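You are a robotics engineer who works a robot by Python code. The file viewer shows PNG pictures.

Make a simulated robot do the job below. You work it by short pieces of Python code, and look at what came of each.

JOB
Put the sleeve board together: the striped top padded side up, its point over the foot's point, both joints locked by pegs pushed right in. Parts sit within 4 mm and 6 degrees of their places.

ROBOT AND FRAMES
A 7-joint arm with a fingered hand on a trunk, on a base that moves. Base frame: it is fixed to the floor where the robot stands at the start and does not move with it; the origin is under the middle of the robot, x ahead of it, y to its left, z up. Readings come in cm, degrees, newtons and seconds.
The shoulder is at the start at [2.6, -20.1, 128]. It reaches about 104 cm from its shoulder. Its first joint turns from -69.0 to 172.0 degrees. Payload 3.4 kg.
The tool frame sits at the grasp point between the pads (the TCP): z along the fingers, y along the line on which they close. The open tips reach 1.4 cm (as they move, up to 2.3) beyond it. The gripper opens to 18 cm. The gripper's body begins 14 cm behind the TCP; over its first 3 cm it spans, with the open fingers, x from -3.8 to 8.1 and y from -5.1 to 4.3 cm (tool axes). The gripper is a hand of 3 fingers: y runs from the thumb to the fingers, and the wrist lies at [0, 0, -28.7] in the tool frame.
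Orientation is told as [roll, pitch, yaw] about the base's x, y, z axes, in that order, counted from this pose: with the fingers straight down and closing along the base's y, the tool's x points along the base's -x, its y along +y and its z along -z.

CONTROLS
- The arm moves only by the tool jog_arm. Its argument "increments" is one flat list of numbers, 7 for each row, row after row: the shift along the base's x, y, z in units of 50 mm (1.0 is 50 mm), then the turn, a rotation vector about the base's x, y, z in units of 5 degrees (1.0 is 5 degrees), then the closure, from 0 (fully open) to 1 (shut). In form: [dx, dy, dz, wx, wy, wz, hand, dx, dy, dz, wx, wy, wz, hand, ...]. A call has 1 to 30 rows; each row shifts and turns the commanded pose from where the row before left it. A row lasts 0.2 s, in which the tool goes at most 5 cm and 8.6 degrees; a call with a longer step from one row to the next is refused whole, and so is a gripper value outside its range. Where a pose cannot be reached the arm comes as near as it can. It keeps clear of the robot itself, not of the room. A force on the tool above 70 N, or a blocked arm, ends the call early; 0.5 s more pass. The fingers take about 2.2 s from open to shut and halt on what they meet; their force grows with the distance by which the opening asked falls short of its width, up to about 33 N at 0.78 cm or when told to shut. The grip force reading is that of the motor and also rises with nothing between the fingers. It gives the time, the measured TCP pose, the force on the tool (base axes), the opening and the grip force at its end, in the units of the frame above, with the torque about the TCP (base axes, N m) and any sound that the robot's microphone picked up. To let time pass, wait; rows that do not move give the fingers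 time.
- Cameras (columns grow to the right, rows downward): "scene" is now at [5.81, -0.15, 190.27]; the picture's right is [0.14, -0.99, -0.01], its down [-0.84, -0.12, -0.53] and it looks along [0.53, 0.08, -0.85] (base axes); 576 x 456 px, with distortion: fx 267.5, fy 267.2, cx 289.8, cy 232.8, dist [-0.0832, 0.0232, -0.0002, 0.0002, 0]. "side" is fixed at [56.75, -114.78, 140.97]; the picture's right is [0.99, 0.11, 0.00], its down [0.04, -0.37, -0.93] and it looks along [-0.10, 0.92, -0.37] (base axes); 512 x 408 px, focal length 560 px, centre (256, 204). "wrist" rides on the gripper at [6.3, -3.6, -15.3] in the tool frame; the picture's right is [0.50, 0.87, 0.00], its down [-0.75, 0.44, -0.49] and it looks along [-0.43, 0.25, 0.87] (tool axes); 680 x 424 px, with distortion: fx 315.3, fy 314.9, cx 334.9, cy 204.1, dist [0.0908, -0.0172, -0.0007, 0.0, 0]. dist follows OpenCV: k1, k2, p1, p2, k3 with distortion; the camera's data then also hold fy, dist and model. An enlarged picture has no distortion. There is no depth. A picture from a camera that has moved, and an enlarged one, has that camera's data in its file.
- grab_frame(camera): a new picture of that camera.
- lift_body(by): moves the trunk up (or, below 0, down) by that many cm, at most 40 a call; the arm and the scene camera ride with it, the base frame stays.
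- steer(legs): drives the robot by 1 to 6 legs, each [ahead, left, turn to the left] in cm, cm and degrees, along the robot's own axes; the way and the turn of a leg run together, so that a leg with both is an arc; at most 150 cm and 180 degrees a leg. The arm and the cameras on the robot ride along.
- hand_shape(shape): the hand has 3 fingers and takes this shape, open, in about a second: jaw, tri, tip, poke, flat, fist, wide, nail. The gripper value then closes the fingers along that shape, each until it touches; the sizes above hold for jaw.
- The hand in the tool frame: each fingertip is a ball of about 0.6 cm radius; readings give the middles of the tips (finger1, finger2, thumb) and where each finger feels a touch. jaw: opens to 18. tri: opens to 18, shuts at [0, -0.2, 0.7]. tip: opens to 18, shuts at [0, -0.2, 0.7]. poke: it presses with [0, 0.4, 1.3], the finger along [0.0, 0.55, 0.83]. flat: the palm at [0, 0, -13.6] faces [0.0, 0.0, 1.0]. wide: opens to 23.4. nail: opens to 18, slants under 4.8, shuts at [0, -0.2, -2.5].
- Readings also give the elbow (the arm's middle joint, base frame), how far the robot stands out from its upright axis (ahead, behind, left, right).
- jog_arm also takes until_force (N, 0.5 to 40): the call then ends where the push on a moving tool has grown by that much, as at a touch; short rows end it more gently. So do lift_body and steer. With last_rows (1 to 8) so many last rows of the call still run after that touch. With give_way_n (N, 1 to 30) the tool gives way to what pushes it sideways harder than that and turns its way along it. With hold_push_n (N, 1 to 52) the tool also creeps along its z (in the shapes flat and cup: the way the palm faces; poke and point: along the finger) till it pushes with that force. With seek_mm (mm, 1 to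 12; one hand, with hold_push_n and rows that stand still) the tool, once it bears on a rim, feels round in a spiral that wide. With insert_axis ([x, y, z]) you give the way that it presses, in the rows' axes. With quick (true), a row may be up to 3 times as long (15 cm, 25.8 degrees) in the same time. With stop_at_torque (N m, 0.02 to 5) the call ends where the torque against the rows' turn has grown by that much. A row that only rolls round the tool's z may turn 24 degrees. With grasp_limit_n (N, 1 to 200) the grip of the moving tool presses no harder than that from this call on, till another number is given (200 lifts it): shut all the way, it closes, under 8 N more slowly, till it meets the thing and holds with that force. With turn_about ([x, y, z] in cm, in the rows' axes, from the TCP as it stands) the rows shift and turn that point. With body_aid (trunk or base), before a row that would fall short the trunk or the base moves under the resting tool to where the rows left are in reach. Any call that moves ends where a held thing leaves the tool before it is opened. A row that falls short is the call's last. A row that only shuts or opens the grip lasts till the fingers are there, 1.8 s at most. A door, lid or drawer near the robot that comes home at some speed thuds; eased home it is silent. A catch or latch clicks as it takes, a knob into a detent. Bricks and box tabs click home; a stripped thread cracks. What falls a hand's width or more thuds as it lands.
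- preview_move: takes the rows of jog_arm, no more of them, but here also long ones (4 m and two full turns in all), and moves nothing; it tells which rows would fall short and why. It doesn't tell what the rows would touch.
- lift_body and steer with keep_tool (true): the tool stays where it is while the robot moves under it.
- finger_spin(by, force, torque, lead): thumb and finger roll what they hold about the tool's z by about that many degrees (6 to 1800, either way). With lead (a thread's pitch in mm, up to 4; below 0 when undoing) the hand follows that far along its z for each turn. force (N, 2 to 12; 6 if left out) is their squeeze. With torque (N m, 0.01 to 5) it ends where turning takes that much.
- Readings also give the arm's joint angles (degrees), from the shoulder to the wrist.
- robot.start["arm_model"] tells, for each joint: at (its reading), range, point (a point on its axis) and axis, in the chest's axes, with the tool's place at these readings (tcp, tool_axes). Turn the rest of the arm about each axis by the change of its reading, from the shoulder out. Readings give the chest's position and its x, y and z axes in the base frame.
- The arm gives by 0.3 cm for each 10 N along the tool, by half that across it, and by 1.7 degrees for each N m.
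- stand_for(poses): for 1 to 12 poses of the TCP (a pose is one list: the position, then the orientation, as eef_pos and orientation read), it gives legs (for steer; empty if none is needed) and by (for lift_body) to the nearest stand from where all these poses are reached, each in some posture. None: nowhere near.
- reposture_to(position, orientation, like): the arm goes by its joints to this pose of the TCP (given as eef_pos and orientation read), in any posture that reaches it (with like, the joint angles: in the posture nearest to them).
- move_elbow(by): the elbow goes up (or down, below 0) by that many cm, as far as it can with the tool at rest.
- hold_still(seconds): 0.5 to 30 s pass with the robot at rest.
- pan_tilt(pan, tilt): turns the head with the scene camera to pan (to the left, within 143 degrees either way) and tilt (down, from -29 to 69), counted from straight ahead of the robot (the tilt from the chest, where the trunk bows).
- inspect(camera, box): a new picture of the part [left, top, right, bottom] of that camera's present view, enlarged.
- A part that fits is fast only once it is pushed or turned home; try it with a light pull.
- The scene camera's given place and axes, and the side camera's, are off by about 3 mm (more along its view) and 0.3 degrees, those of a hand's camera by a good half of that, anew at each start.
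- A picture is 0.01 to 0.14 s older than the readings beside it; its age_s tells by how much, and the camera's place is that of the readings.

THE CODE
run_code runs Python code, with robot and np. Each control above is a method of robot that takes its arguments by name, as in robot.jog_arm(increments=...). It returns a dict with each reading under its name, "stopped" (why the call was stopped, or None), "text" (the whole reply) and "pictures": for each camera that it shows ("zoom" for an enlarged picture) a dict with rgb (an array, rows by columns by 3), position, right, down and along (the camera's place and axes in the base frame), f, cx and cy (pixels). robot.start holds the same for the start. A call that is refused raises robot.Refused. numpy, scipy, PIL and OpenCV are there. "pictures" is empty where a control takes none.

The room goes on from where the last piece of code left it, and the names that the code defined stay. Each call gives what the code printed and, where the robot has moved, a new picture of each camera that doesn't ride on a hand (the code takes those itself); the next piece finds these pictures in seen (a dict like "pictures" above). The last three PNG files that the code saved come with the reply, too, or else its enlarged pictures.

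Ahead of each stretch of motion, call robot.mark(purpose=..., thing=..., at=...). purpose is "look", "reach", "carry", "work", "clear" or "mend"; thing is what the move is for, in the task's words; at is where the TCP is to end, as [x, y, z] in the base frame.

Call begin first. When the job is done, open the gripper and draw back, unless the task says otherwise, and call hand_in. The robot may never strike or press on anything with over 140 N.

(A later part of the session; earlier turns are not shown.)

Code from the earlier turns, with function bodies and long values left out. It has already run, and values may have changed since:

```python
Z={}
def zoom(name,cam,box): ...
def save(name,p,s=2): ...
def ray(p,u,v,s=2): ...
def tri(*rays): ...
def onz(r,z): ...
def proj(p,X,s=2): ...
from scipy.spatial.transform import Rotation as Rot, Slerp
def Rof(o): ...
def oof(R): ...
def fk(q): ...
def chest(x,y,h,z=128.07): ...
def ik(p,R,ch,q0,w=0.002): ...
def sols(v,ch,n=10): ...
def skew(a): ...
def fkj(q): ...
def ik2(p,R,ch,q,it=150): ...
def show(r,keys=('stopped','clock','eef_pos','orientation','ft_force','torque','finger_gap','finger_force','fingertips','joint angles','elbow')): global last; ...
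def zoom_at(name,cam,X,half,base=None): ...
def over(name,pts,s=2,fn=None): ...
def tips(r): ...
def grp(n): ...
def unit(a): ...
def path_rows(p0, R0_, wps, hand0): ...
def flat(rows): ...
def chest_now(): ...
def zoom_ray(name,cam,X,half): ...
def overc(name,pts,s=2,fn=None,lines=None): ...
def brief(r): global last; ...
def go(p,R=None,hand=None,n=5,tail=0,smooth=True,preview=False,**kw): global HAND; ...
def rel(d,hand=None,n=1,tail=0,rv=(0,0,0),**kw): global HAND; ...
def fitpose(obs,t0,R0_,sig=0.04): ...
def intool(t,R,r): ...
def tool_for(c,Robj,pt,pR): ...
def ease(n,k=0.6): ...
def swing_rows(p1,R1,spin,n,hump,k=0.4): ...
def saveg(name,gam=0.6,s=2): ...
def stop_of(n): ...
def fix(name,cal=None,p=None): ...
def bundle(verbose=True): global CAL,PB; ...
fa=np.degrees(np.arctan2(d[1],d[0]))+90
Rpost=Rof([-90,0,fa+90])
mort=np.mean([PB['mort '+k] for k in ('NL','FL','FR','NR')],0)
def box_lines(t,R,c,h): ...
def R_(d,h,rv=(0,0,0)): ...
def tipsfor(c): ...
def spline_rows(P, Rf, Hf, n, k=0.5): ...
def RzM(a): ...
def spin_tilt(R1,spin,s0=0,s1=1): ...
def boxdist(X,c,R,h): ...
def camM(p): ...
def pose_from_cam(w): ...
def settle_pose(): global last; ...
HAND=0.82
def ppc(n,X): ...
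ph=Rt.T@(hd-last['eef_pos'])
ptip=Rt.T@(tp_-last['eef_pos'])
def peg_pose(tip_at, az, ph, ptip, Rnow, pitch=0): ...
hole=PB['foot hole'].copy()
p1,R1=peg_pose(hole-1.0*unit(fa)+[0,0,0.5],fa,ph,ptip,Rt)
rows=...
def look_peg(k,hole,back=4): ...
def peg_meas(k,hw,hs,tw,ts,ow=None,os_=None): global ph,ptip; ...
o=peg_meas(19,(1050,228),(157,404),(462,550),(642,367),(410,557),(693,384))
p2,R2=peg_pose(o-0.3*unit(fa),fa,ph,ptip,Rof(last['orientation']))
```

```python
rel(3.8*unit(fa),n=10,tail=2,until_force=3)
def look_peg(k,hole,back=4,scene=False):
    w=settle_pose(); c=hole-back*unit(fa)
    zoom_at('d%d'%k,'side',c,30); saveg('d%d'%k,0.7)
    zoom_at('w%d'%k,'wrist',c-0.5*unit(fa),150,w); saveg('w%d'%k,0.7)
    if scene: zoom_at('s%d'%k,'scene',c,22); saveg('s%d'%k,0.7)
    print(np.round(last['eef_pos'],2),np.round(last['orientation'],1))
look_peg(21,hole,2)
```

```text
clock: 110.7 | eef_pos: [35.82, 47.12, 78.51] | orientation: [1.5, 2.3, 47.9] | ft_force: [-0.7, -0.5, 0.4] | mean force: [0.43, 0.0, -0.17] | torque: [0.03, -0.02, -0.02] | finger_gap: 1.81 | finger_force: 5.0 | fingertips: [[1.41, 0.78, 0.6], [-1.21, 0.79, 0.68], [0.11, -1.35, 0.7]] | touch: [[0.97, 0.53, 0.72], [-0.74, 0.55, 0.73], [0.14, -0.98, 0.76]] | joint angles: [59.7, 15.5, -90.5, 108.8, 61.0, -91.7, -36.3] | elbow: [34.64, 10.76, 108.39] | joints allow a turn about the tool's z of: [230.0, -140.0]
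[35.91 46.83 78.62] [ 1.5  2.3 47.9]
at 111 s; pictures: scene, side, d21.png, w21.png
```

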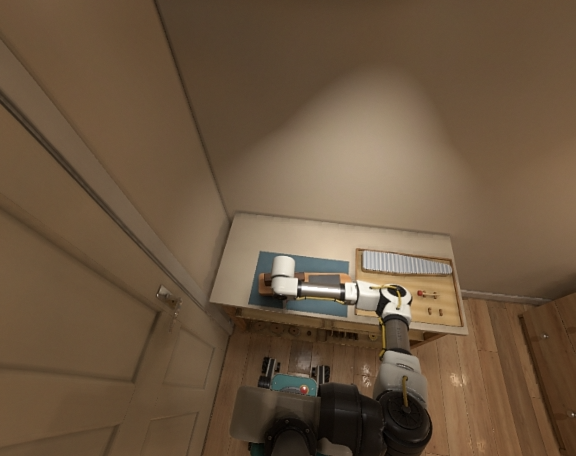

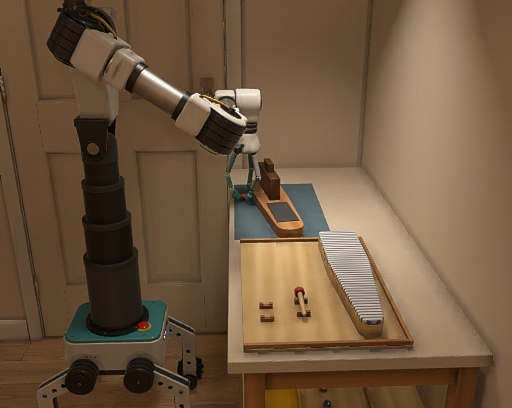

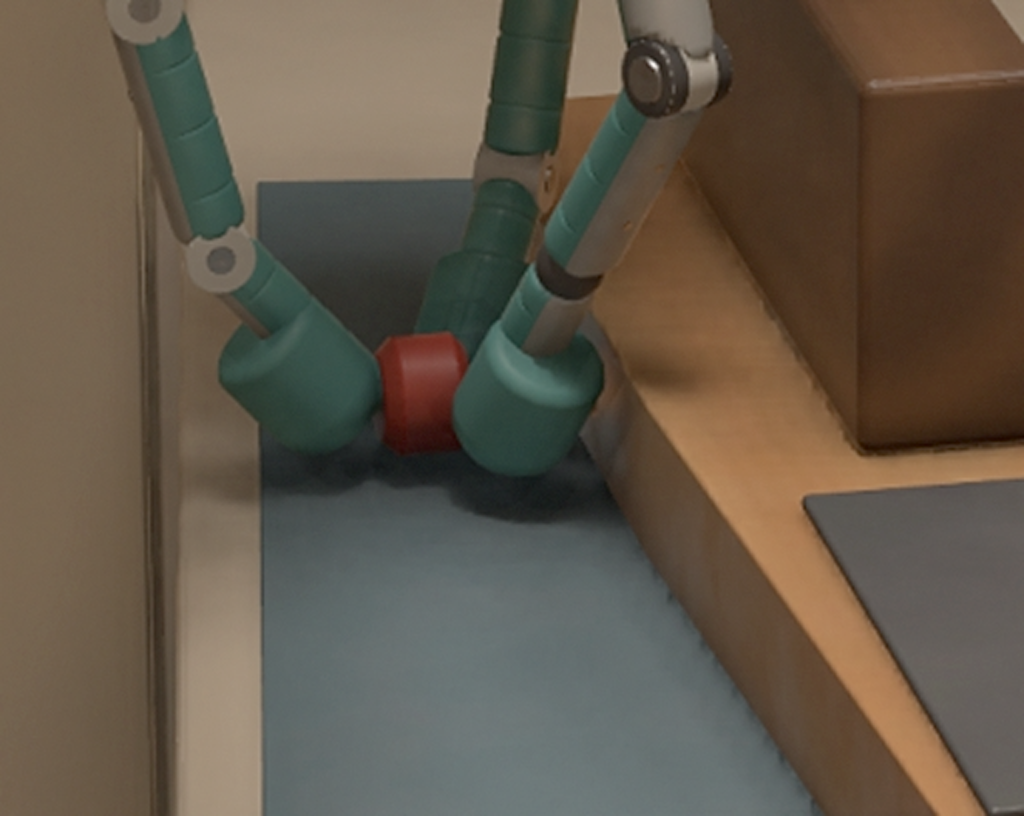

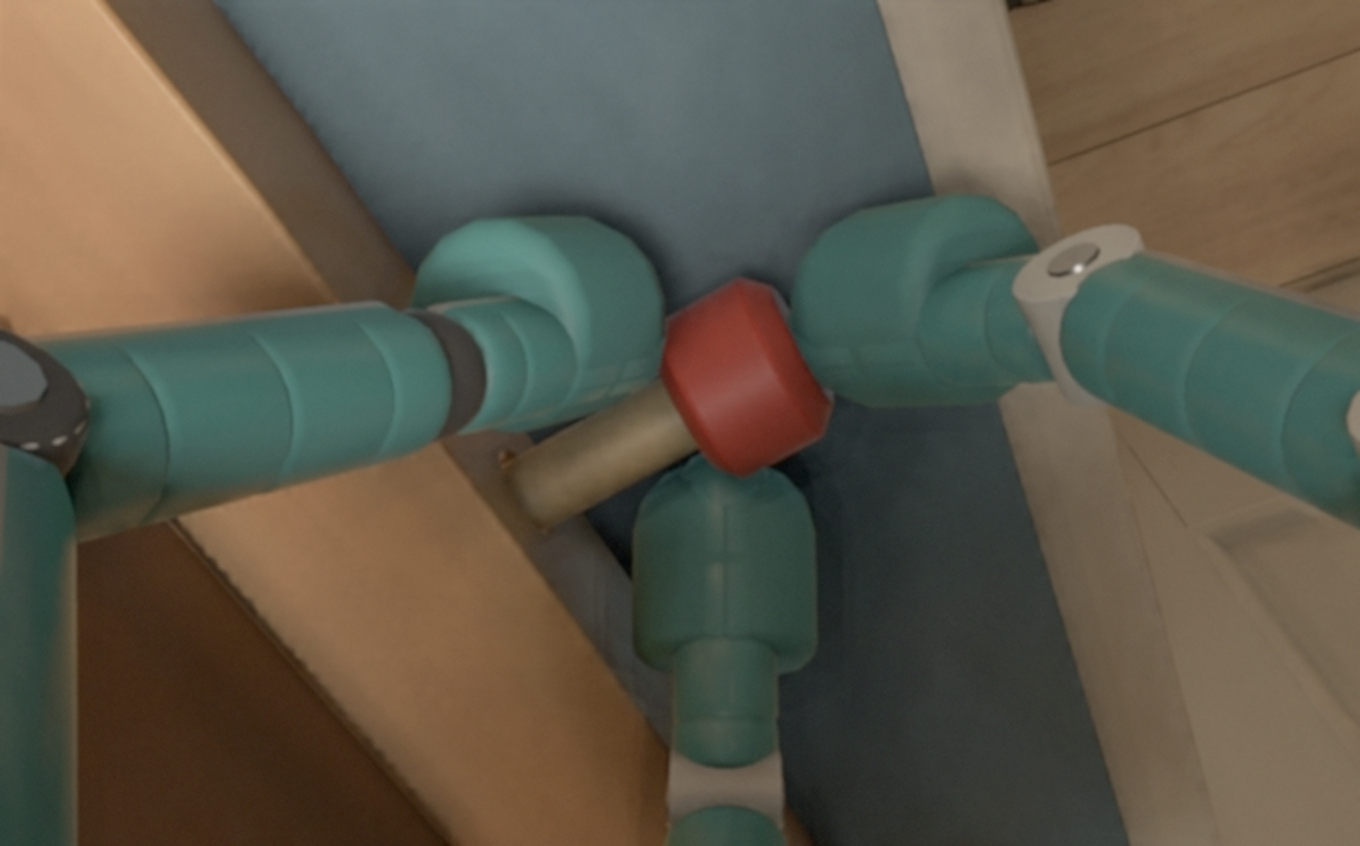

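```python
u=unit(fa)
def push_home(k,hole,fmax=4):
    global HAND
    rows=[R_([0,0,0],0.85),R_(-0.2*u,0.85),R_(-0.6*u,0.85),R_(-1.0*u,0.85),R_(-1.0*u,0.85),R_(-0.5*u,0.88),R_([0,0,0],1.0),R_([0,0,0],1.0)]
    brief(robot.jog_arm(increments=flat(rows))); HAND=1.0
    look_peg(k,hole,3)
robot.mark(purpose='work',thing='first peg, pushed right in',at=list(np.array(last['eef_pos'])+0.3*u))
push_home(22,hole)
```

```text
clock: 114.9 | eef_pos: [32.66, 46.04, 78.51] | orientation: [1.4, 2.2, 47.9] | ft_force: [-0.5, 0.7, -0.3] | mean force: [0.55, 0.04, 0.25] | torque: [0.01, 0.02, -0.01] | finger_gap: 0.0 | finger_force: 5.7 | fingertips: [[0.49, 0.34, 0.82], [-0.54, 0.28, 0.75], [-0.02, -0.43, 0.7]] | joint angles: [58.1, 17.0, -91.7, 114.4, 59.1, -92.9, -32.3] | elbow: [33.92, 9.74, 107.78] | joints allow a turn about the tool's z of: [220.0, -150.0]
[32.73 45.97 78.65] [ 1.5  2.3 47.8]
at 115 s; pictures: scene, side, d22.png, w22.png
```

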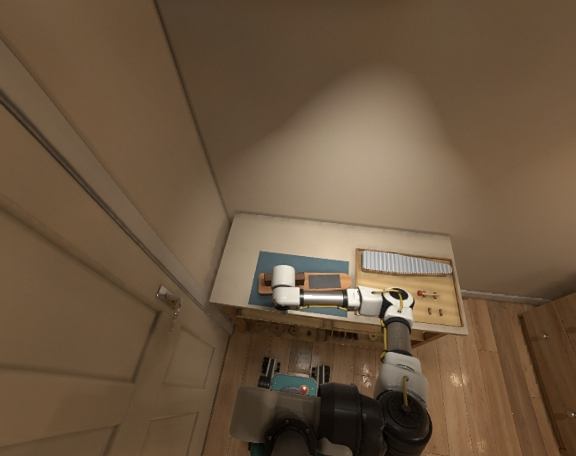

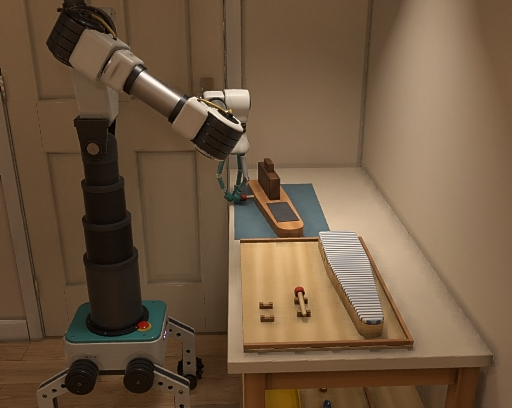

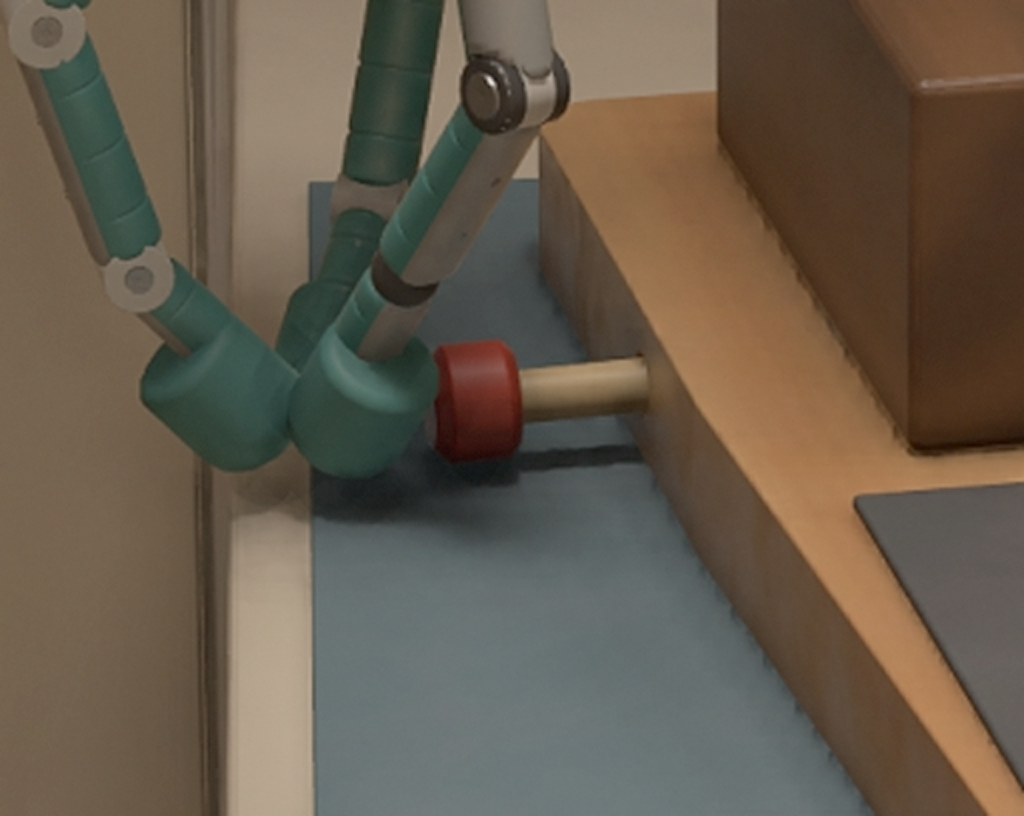

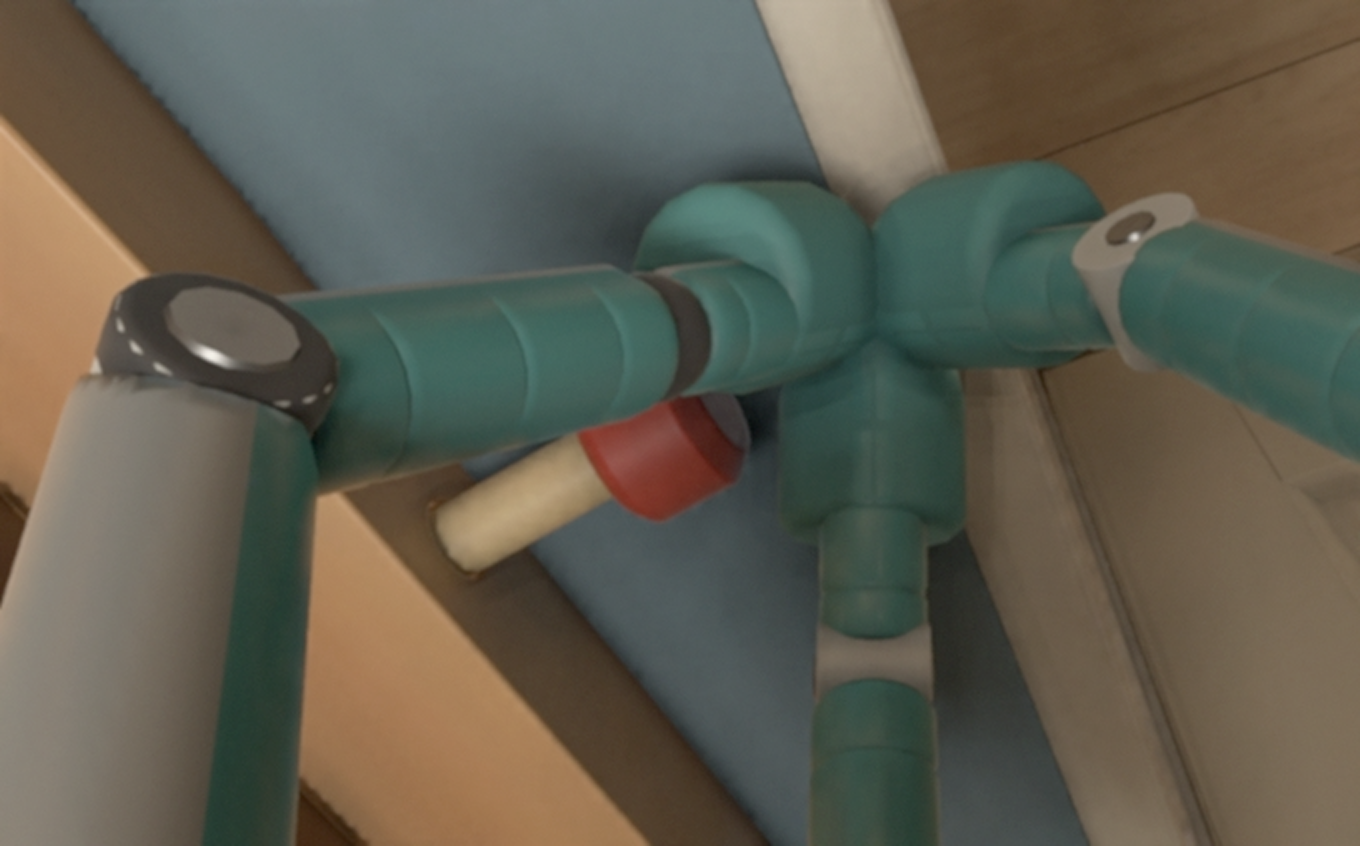

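```python
rel(3.9*u+[0,0,-0.1],n=12,tail=2,until_force=4)
look_peg(23,hole,2)
```

```text
clock: 118.2 | eef_pos: [36.02, 47.22, 78.42] | orientation: [1.4, 2.2, 47.9] | ft_force: [-0.1, -0.3, 0.2] | mean force: [-3.9, -2.28, -0.06] | torque: [0.0, -0.02, -0.02] | finger_gap: 0.0 | finger_force: 5.2 | fingertips: [[0.49, 0.34, 0.82], [-0.54, 0.38, 0.65], [-0.02, -0.43, 0.7]] | joint angles: [59.6, 15.2, -90.4, 108.2, 60.9, -91.6, -36.7] | elbow: [34.37, 11.25, 108.27] | joints allow a turn about the tool's z of: [230.0, -140.0] | stopped in row 14: the force on the tool changed by as much as was asked; the commanded pose now lies on the row's line, as far along as the tool got
[36.09 47.14 78.49] [ 1.5  2.2 47.9]
at 118 s; pictures: scene, side, d23.png, w23.png
```

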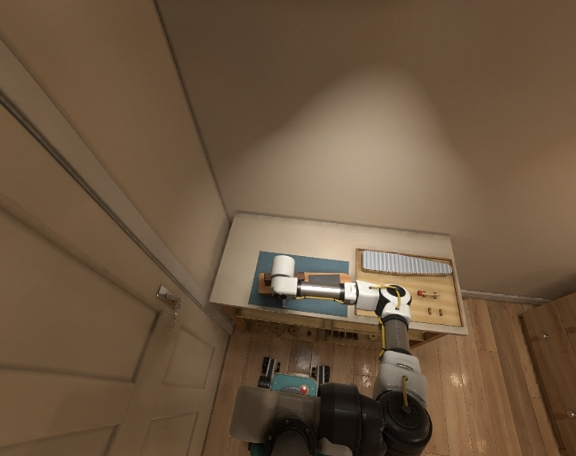

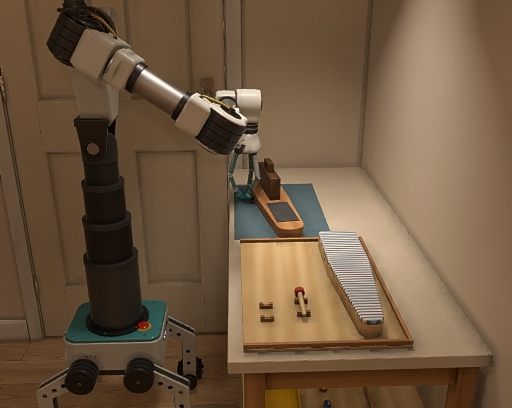

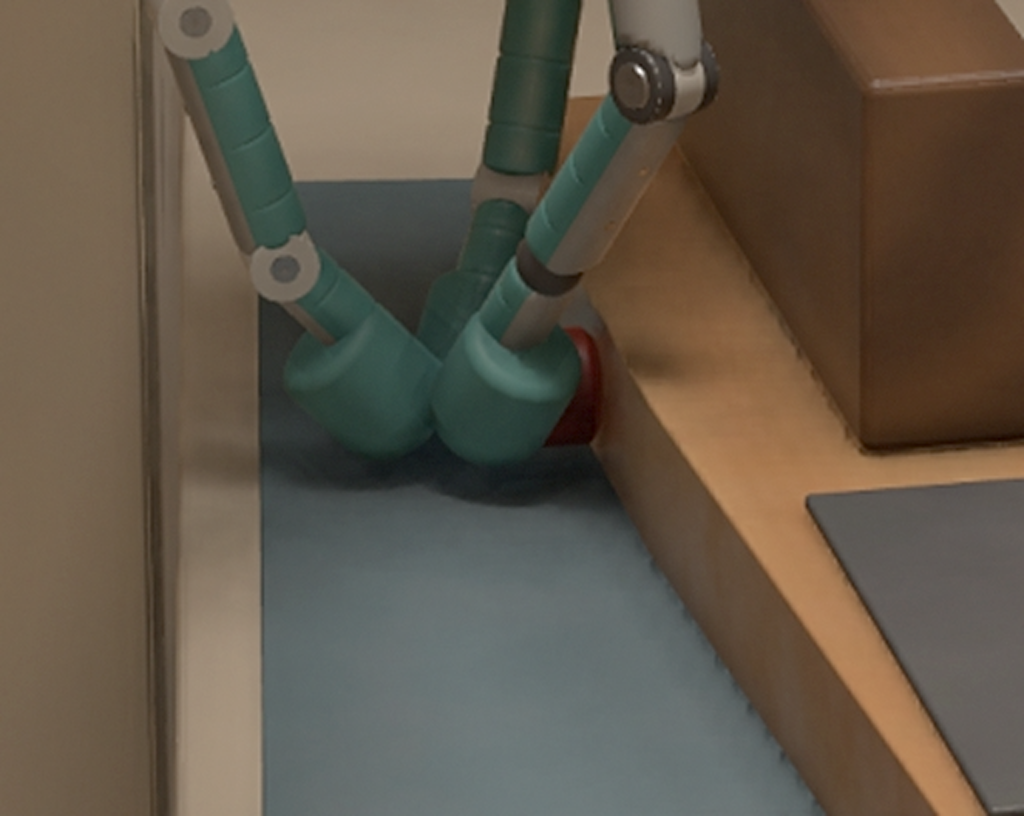

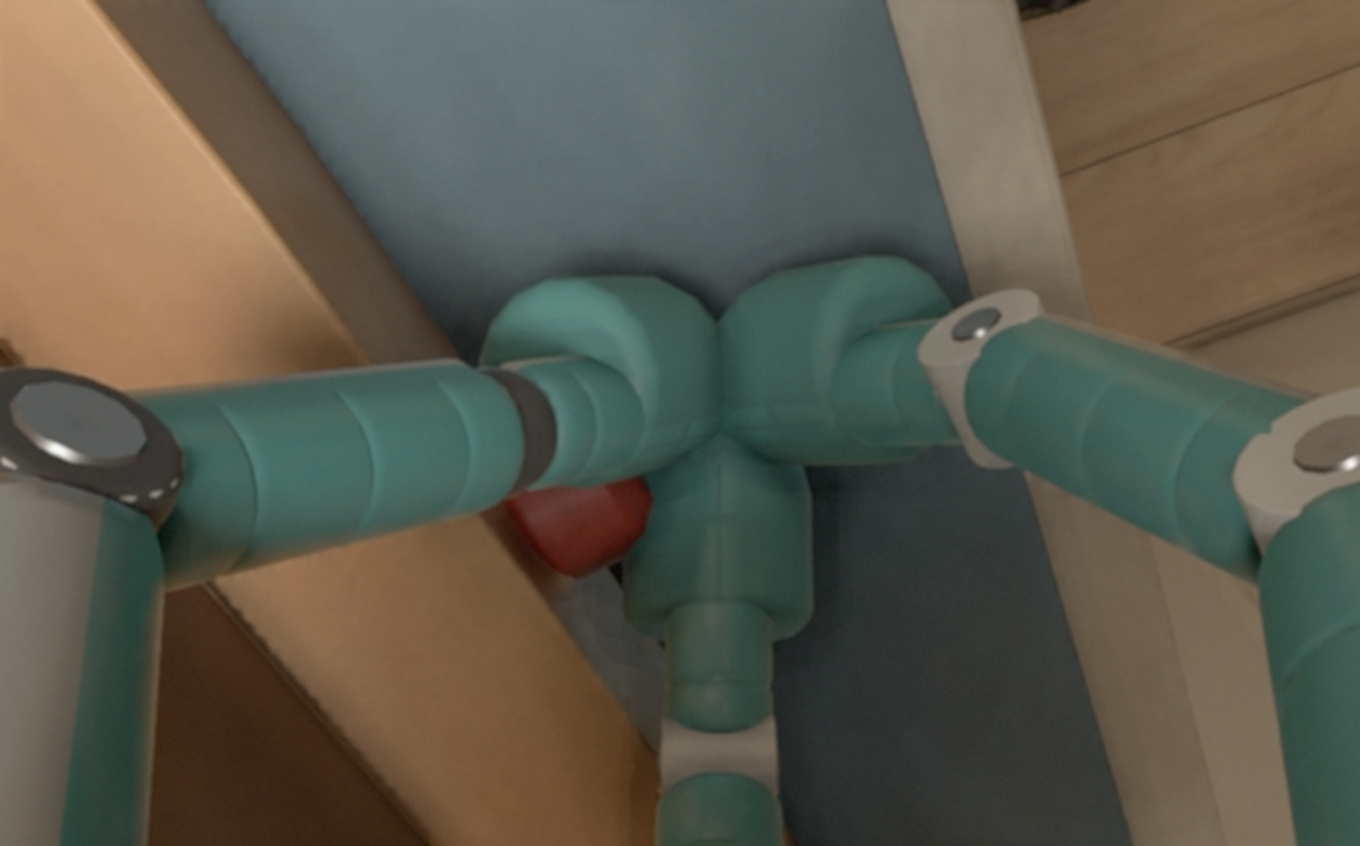

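```python
zoom_at('s23_top','scene',[66,-3,79],52); save('s23_top',Z['s23_top'])
zoom_at('s23_top2','scene',[64,8,79],24); save('s23_top2',Z['s23_top2'])
zoom_at('d23_top','side',[64,8,79],45); save('d23_top',Z['d23_top'])
```

```text
at 118 s; pictures: s23_top.png, s23_top2.png, d23_top.png
```

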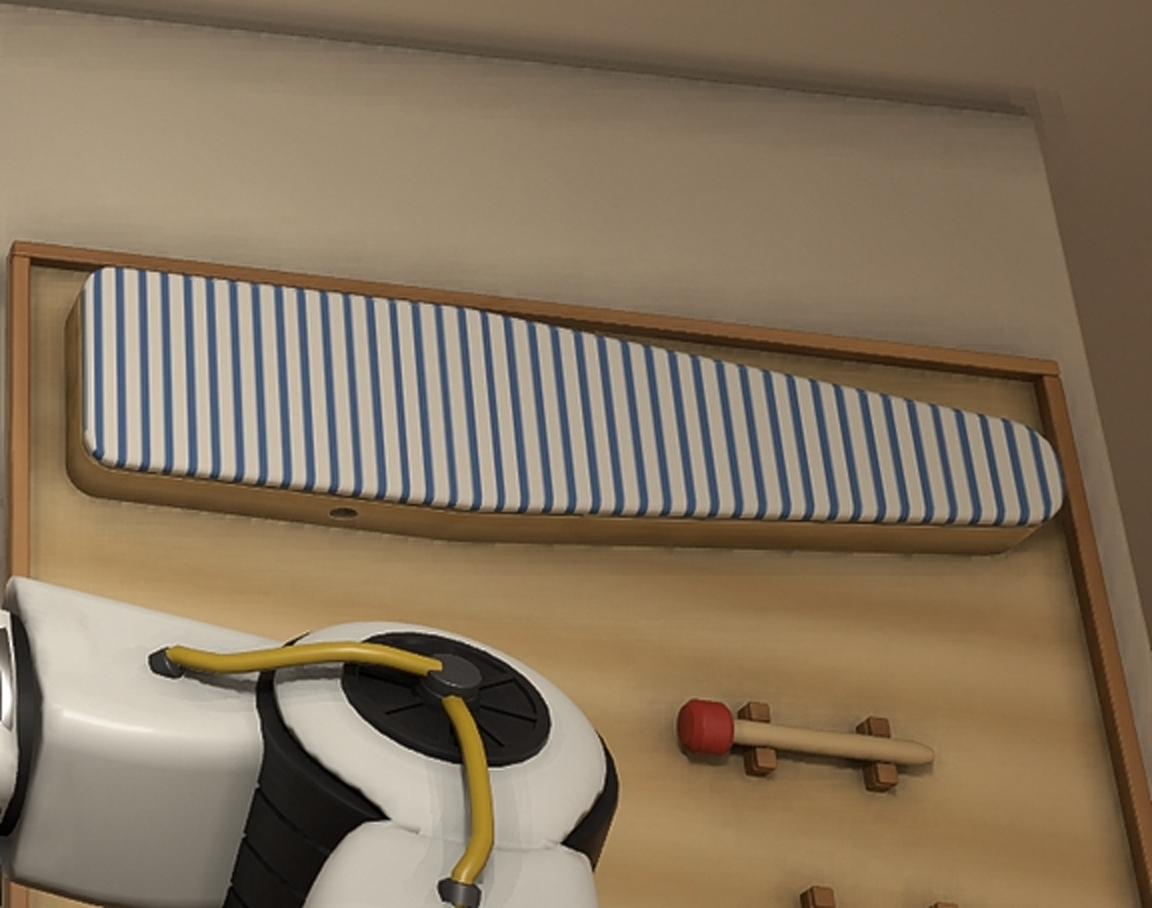

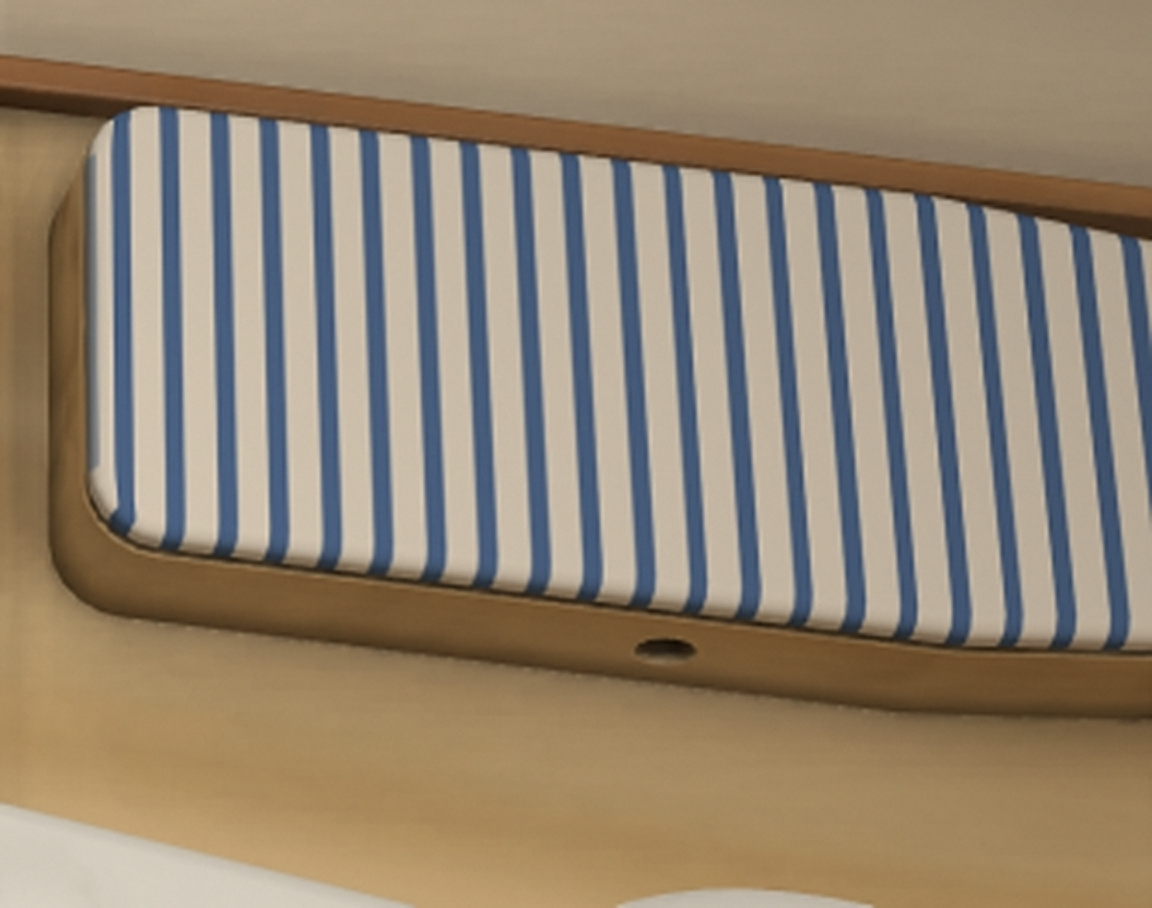

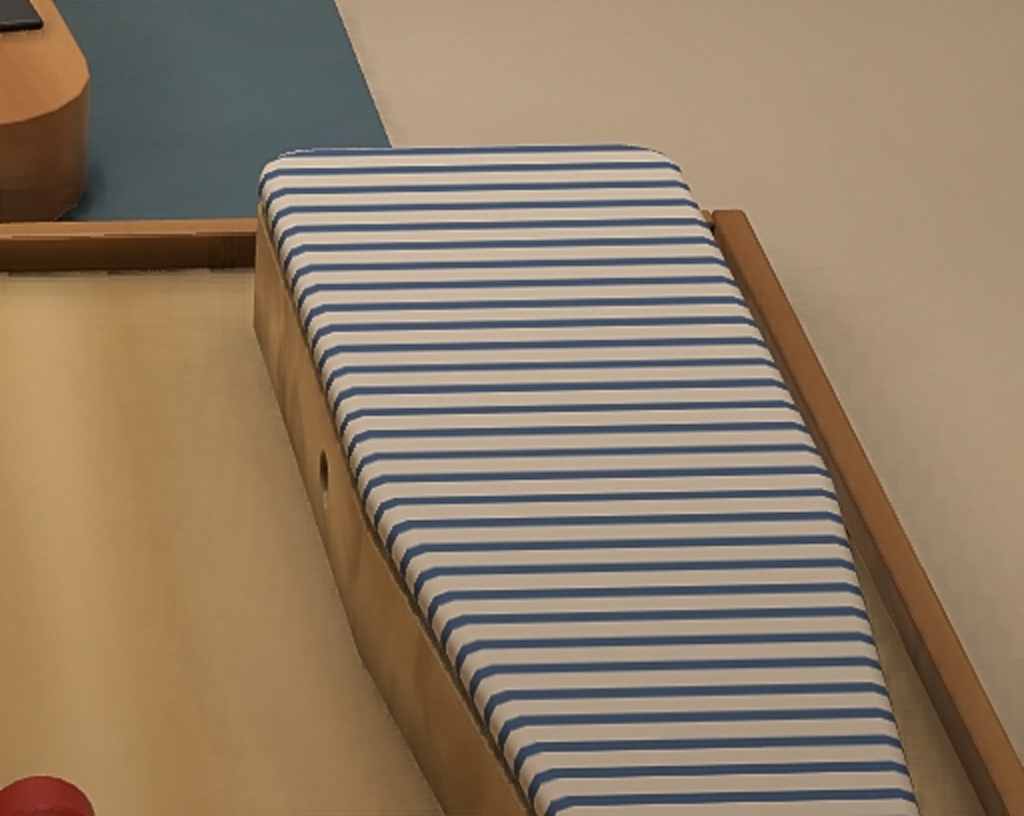

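```python
th=PB['top hole'].copy(); print(th, tri(ray(fix('s23_top2'),666,650),ray(fix('d23_top'),324,479)))
zt0=th[2]-1.5
def tf(X,a=8.6): 
    r=X-th; return np.round([r@unit(a-90),r@unit(a),X[2]-zt0],2)
print('bottom near edge')
for n,uv in [('s23_top2',(130,616)),('s23_top2',(500,661)),('s23_top2',(890,708)),('s23_top2',(1150,717)),('s23_top',(985,555)),('d23_top',(254,330)),('d23_top',(356,640)),('d23_top',(443,815)),('w3_post',(1358,275)),('w3_post',(780,742)),('w3_post',(675,845)),('s23_top2',(49,400))]:
    print(n,uv,tf(onz(ray(fix(n),*uv),zt0)))
for zz in (3.0,):
  print('wood top edge at',zz)
  for n,uv in [('s23_top2',(150,551)),('s23_top2',(940,648)),('d23_top',(262,215)),('d23_top',(395,565)),('w3_post',(1358,440)),('w3_post',(820,845)),('s23_top',(1020,527))]:
    print(n,uv,tf(onz(ray(fix(n),*uv),zt0+zz)))
for zz in (3.6,):
  print('pad far edge at',zz)
  for n,uv in [('s23_top2',(170,107)),('s23_top2',(950,200)),('s23_top',(1010,420)),('s23_top',(1062,475)),('d23_top',(685,180)),('d23_top',(825,460))]:
    print(n,uv,tf(onz(ray(fix(n),*uv),zt0+zz)))
print('rim',tri(ray(fix('s23_top'),12,241),ray(fix('d23_top'),744,210)),tf(tri(ray(fix('s23_top'),12,241),ray(fix('d23_top'),744,210))[0]))
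```

```text
[60.46  5.86 78.16] (array([60.47,  5.79, 78.04]), [0.04, 0.04])
bottom near edge
s23_top2 (130, 616) [-9.92  0.06  0.  ]
s23_top2 (500, 661) [-2.72  0.04  0.  ]
s23_top2 (890, 708) [4.8  0.04 0.  ]
s23_top2 (1150, 717) [9.83 0.51 0.  ]
s23_top (985, 555) [27.81  2.33  0.  ]
d23_top (254, 330) [-9.76 -0.01  0.  ]
d23_top (356, 640) [ 4.56 -0.02  0.  ]
d23_top (443, 815) [11.57  0.55  0.  ]
w3_post (1358, 275) [-10.41   0.15   0.  ]
w3_post (780, 742) [5.07 0.06 0.  ]
w3_post (675, 845) [9.37 0.51 0.  ]
s23_top2 (49, 400) [-11.47   4.61   0.  ]
wood top edge at 3.0
s23_top2 (150, 551) [-10.23   0.07   3.  ]
s23_top2 (940, 648) [4.75 0.   3.  ]
d23_top (262, 215) [-9.51  0.01  3.  ]
d23_top (395, 565) [6.89 0.25 3.  ]
w3_post (1358, 440) [-8.08  0.07  3.  ]
w3_post (820, 845) [5.03 0.09 3.  ]
s23_top (1020, 527) [27.79  2.35  3.  ]
pad far edge at 3.6
s23_top2 (170, 107) [-9.82  9.63  3.6 ]
s23_top2 (950, 200) [5.52 9.53 3.6 ]
s23_top (1010, 420) [27.94  7.09  3.6 ]
s23_top (1062, 475) [29.65  4.73  3.6 ]
d23_top (685, 180) [-9.6   9.57  3.6 ]
d23_top (825, 460) [3.97 9.59 3.6 ]
rim (array([70.29, 21.48, 77.37]), [0.02, 0.02]) [-13.98  12.05   0.71]
at 118 s; pictures: none, as the robot has not moved
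```

```python
th=np.array([60.46,5.83,78.12]); zt0=th[2]-1.5
gt=th+3.6*unit(-81.4)+3.2*unit(8.6); gt[2]=79.6; Rtop=Rof([0,0,-19.2]); print(gt)
p0=np.array(last['eef_pos']); sl=Slerp([0,1],Rot.from_matrix([Rof(last['orientation']),Rtop]))
rows,path=spline_rows([p0-8*u+[0,0,5],[42,18,90],gt+[0,0,11],gt+[0,0,4.4]],lambda s:sl(np.clip((s-0.1)/0.8,0,1)).as_matrix(),lambda s:np.interp(s,[0,0.3,0.9,1],[1,1,0.34,0.34]),24,k=0.5)
def handpts(h):
    T=tipsfor(h); r=np.linalg.norm(T[0,:2]); K=T*[1,1,0]/r*(5.6+0.42*r)+[0,0,-6.8]; return np.vstack([T,K,(T+K)/2])
for i,(p,R,h) in enumerate(path):
    T=p+handpts(h)@R.T; cl=min(boxdist(T,mort+[0,0,3.4],Rpost,np.array([8.45,3.4,1.6])).min(),boxdist(T,mort+[0,0,6.8],Rpost,np.array([2.9,2.9,.9])).min())
    if i<12 or i%3==2: print(i,np.round(p,1),'post %.1f low %.1f side %.1f'%(cl,T[:,2].min(),((hole-T[:3])@u).min()))
pv=robot.preview_move(increments=flat(rows))['text']; print(pv)
```

```text
[64.16  2.75 79.6 ]
max step 4.25 4.36
0 [35.4 46.8 79. ] post 3.4 low 78.2 side 3.2
1 [34.8 46.3 79.5] post 4.2 low 78.8 side 3.9
2 [34.4 45.4 80.2] post 5.0 low 79.5 side 4.6
3 [34.2 44.1 81. ] post 5.7 low 80.3 side 5.2
4 [34.2 42.4 81.8] post 6.2 low 81.1 side 5.6
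5 [34.7 40.3 82.7] post 6.2 low 82.0 side 5.8
6 [35.5 37.8 83.6] post 6.3 low 82.9 side 5.7
7 [36.8 34.9 84.5] post 6.9 low 83.8 side 5.4
8 [38.4 31.8 85.3] post 7.6 low 84.6 side 4.3
9 [40.4 28.5 86.1] post 9.7 low 85.3 side 2.8
10 [42.7 25.1 86.8] post 13.0 low 85.9 side 1.0
11 [45.2 21.7 87.4] post 16.8 low 86.4 side -1.1
14 [53.1 12.6 88.3] post 25.9 low 87.1 side -8.1
17 [59.7  6.3 87.6] post 31.2 low 86.6 side -14.5
20 [63.3  3.4 85.9] post 33.5 low 85.1 side -18.3
23 [64.2  2.7 84. ] post 34.2 low 83.2 side -18.9
every row is in reach
fingertips at the last pose, as now bent (base frame): [[63.7, 3.2, 83.1], [64.7, 3.0, 83.2], [64.0, 2.4, 83.2]]
at 118 s; pictures: scene, side
```

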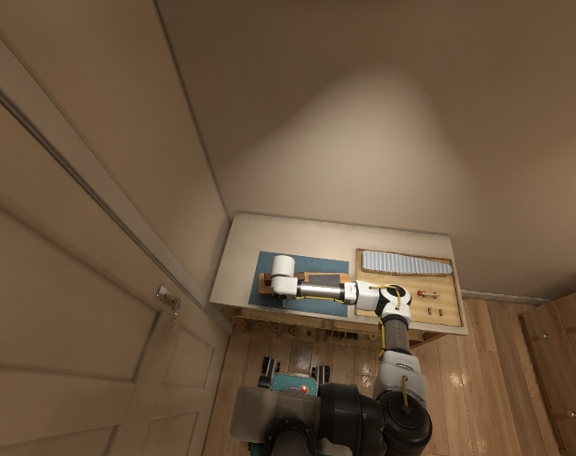

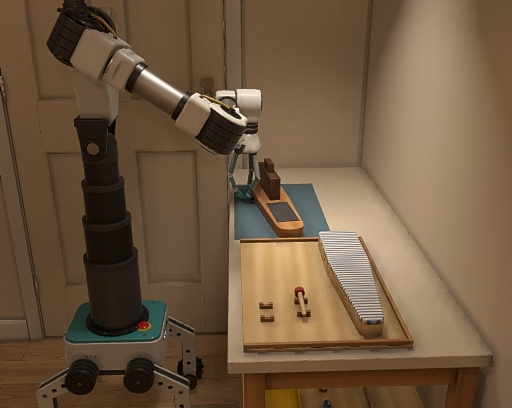

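```python
robot.mark(purpose='reach',thing='striped top',at=list(gt))
brief(robot.jog_arm(increments=flat(rows+[R_([0,0,0],0.34)]),grasp_limit_n=200)); HAND=0.34
w=settle_pose(); Z['w24']=w; print(np.round(last['eef_pos'],2))
zoom_at('d24','side',mort+[-2,0,3],34); overc('d24',[PB['plate NL'],PB['plate FL'],hole])
zoom_at('s24','scene',mort+[0,-3,3],36); overc('s24',[PB['plate NL'],PB['plate FL'],hole])
def TP(s,a,z): return th+s*unit(-81.4)+a*unit(8.6)+[0,0,z-1.5]
overc('w24',[th]+list(tips(last)),lines=[(TP(-10,0,0),TP(4.8,0,0)),(TP(4.8,0,0),TP(27.8,2.33,0)),(TP(-10,0,3),TP(4.8,0,3)),(TP(-10,9.6,3.6),TP(4.8,9.6,3.6))])
```

```text
clock: 123.5 | eef_pos: [64.12, 2.84, 83.91] | orientation: [0.0, 0.3, -19.0] | ft_force: [0.3, -0.4, 0.1] | torque: [-0.01, -0.01, 0.03] | finger_gap: 15.36 | finger_force: 0.0 | fingertips: [[7.18, 4.11, 0.69], [-7.2, 4.26, 0.69], [-0.01, -8.46, 0.69]] | joint angles: [63.4, 49.6, -69.8, 80.7, 72.9, -86.0, -34.0] | elbow: [29.73, -10.01, 116.43] | joints allow a turn about the tool's z of: [210.0, -140.0]
[64.1   2.76 83.97]
at 123 s; pictures: scene, side, d24.png, s24.png, w24.png
```

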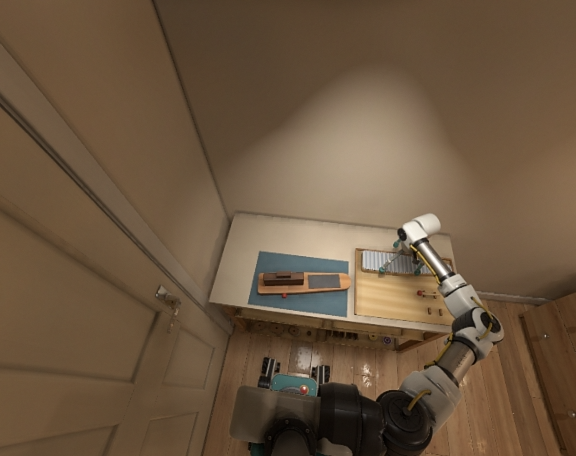

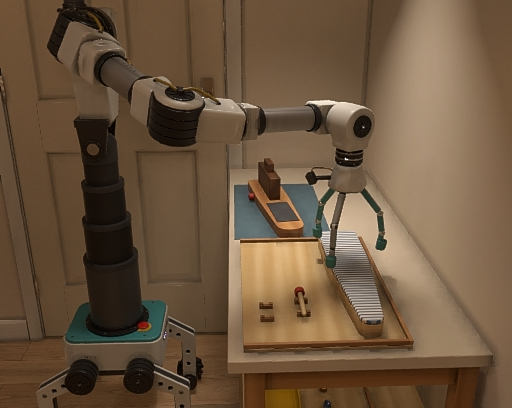

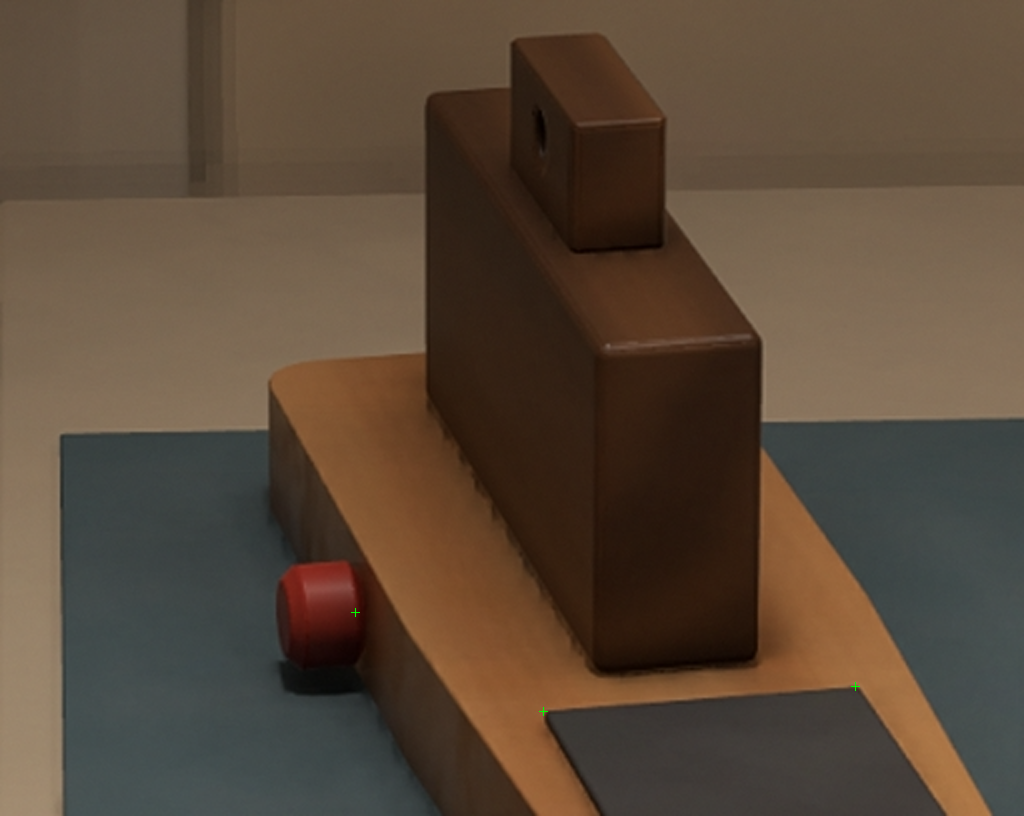

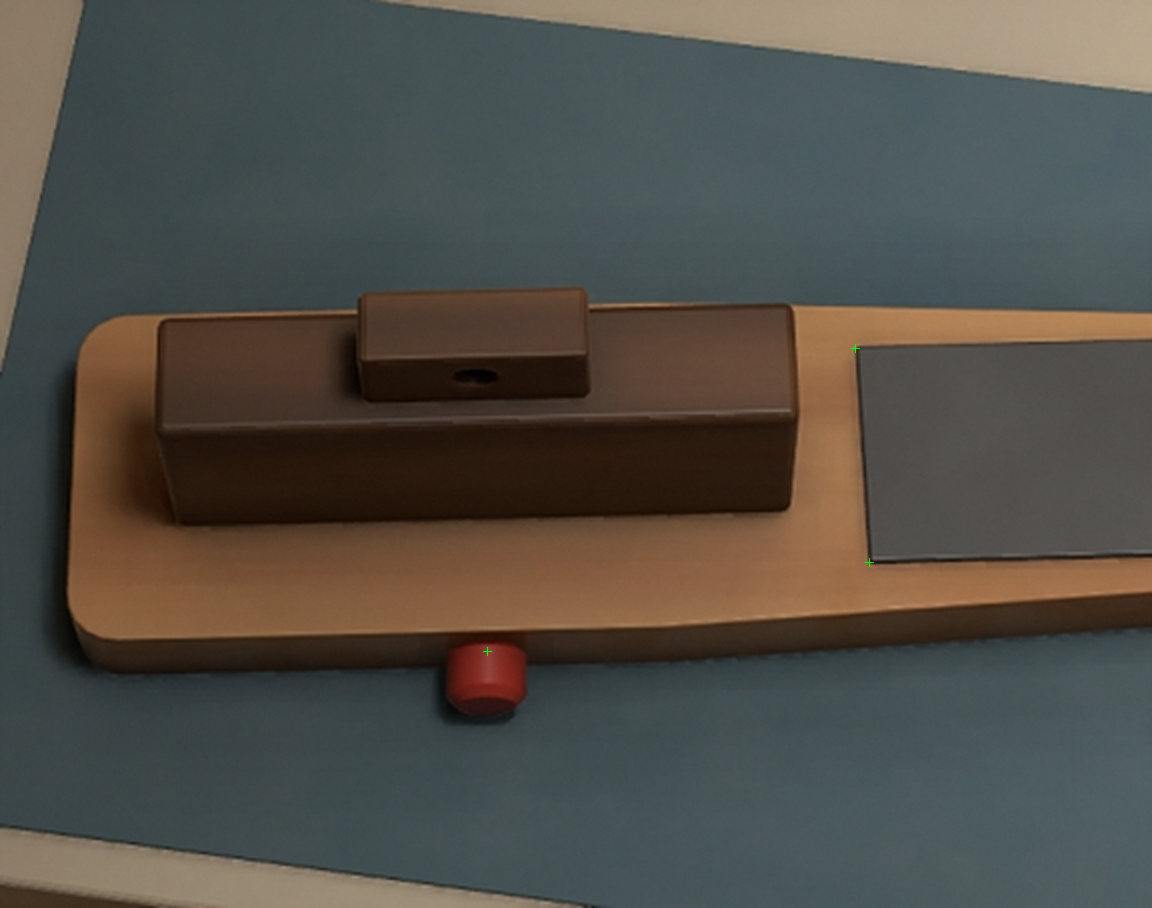

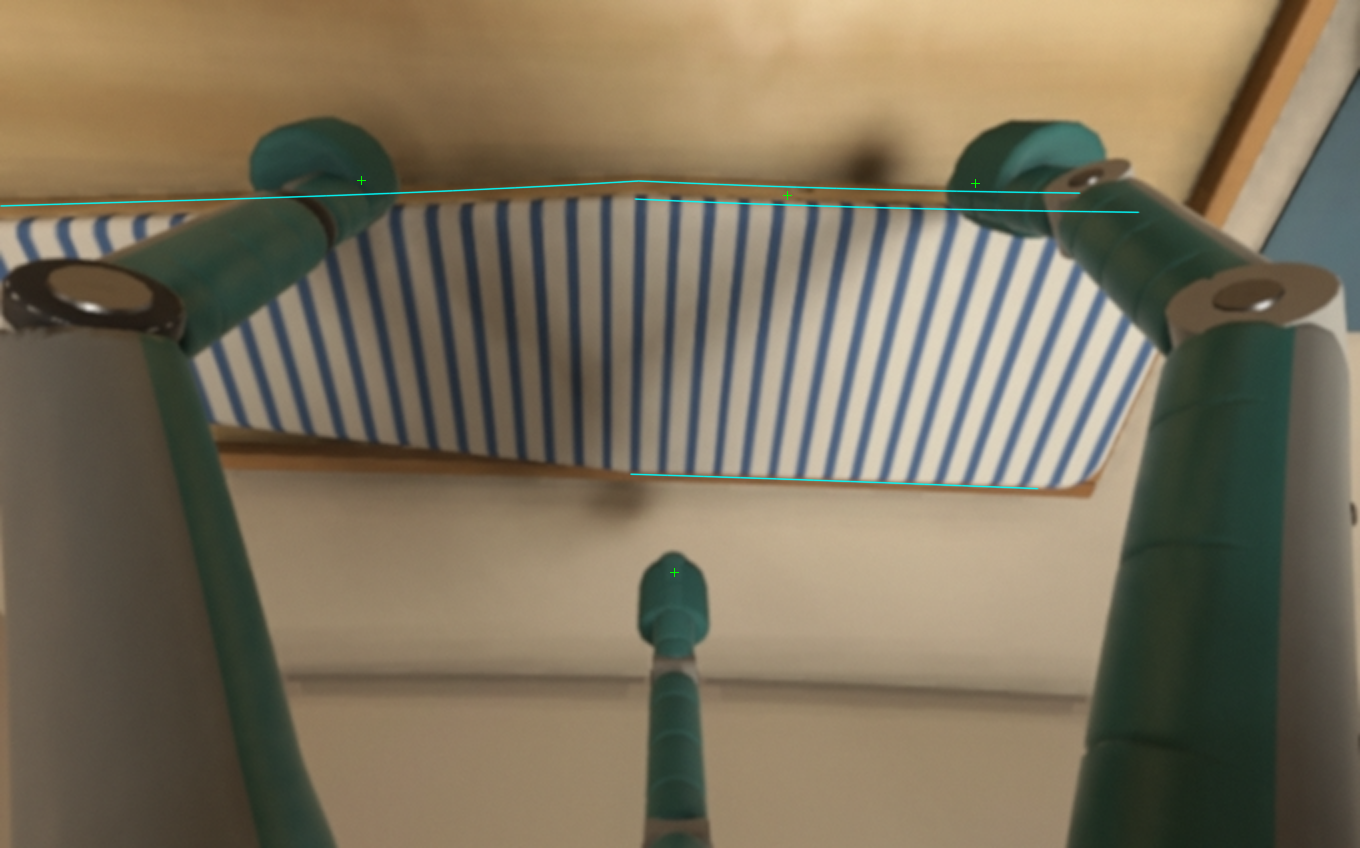

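```python
gt[2]=79.3
go(gt,Rtop,n=5,until_force=4)
if not last['stopped']:
    rel([0,0,0],hand=1.0,n=2,tail=1,grasp_limit_n=200)
w=settle_pose(); Z['w25']=w; print(np.round(last['eef_pos'],2))
overc('w25',[th]+list(tips(last)),lines=[(TP(-10,0,0),TP(4.8,0,0)),(TP(4.8,0,0),TP(27.8,2.33,0)),(TP(-10,0,3),TP(4.8,0,3)),(TP(-10,9.6,3.6),TP(4.8,9.6,3.6))])
zoom_at('d25','side',gt+[0,-5,0],70); overc('d25',[th]+list(tips(last)))
```

```text
clock: 125.9 | eef_pos: [64.18, 2.81, 79.15] | orientation: [-0.2, -0.3, -19.0] | ft_force: [0.6, -1.0, -0.4] | torque: [0.01, -0.02, -0.01] | finger_gap: 15.37 | finger_force: 0.1 | fingertips: [[7.18, 4.11, 0.69], [-7.2, 4.26, 0.69], [-0.01, -8.46, 0.69]] | joint angles: [61.0, 48.0, -72.3, 77.4, 71.2, -80.7, -34.7] | elbow: [29.97, -9.39, 115.14] | joints allow a turn about the tool's z of: [260.0, -140.0]
clock: 129.2 | eef_pos: [64.24, 2.73, 79.19] | orientation: [-0.2, 0.0, -19.3] | ft_force: [0.1, -1.2, -1.4] | mean force: [-0.7, -0.04, 0.03] | torque: [0.03, 0.08, -0.05] | finger_gap: 8.67 | finger_force: 32.6 | fingertips: [[3.35, 1.52, 0.75], [-7.17, 3.42, 0.55], [-0.02, -4.3, 0.7]] | touch: [[3.07, 1.69, 0.98], [-6.9, 3.32, 0.69], [-0.23, -4.18, 0.66]] | joint angles: [61.0, 48.0, -72.2, 77.4, 71.3, -80.9, -34.4] | elbow: [29.92, -9.08, 115.0] | joints allow a turn about the tool's z of: [260.0, -140.0]
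[64.32  2.69 79.18]
at 129 s; pictures: scene, side, w25.png, d25.png
```

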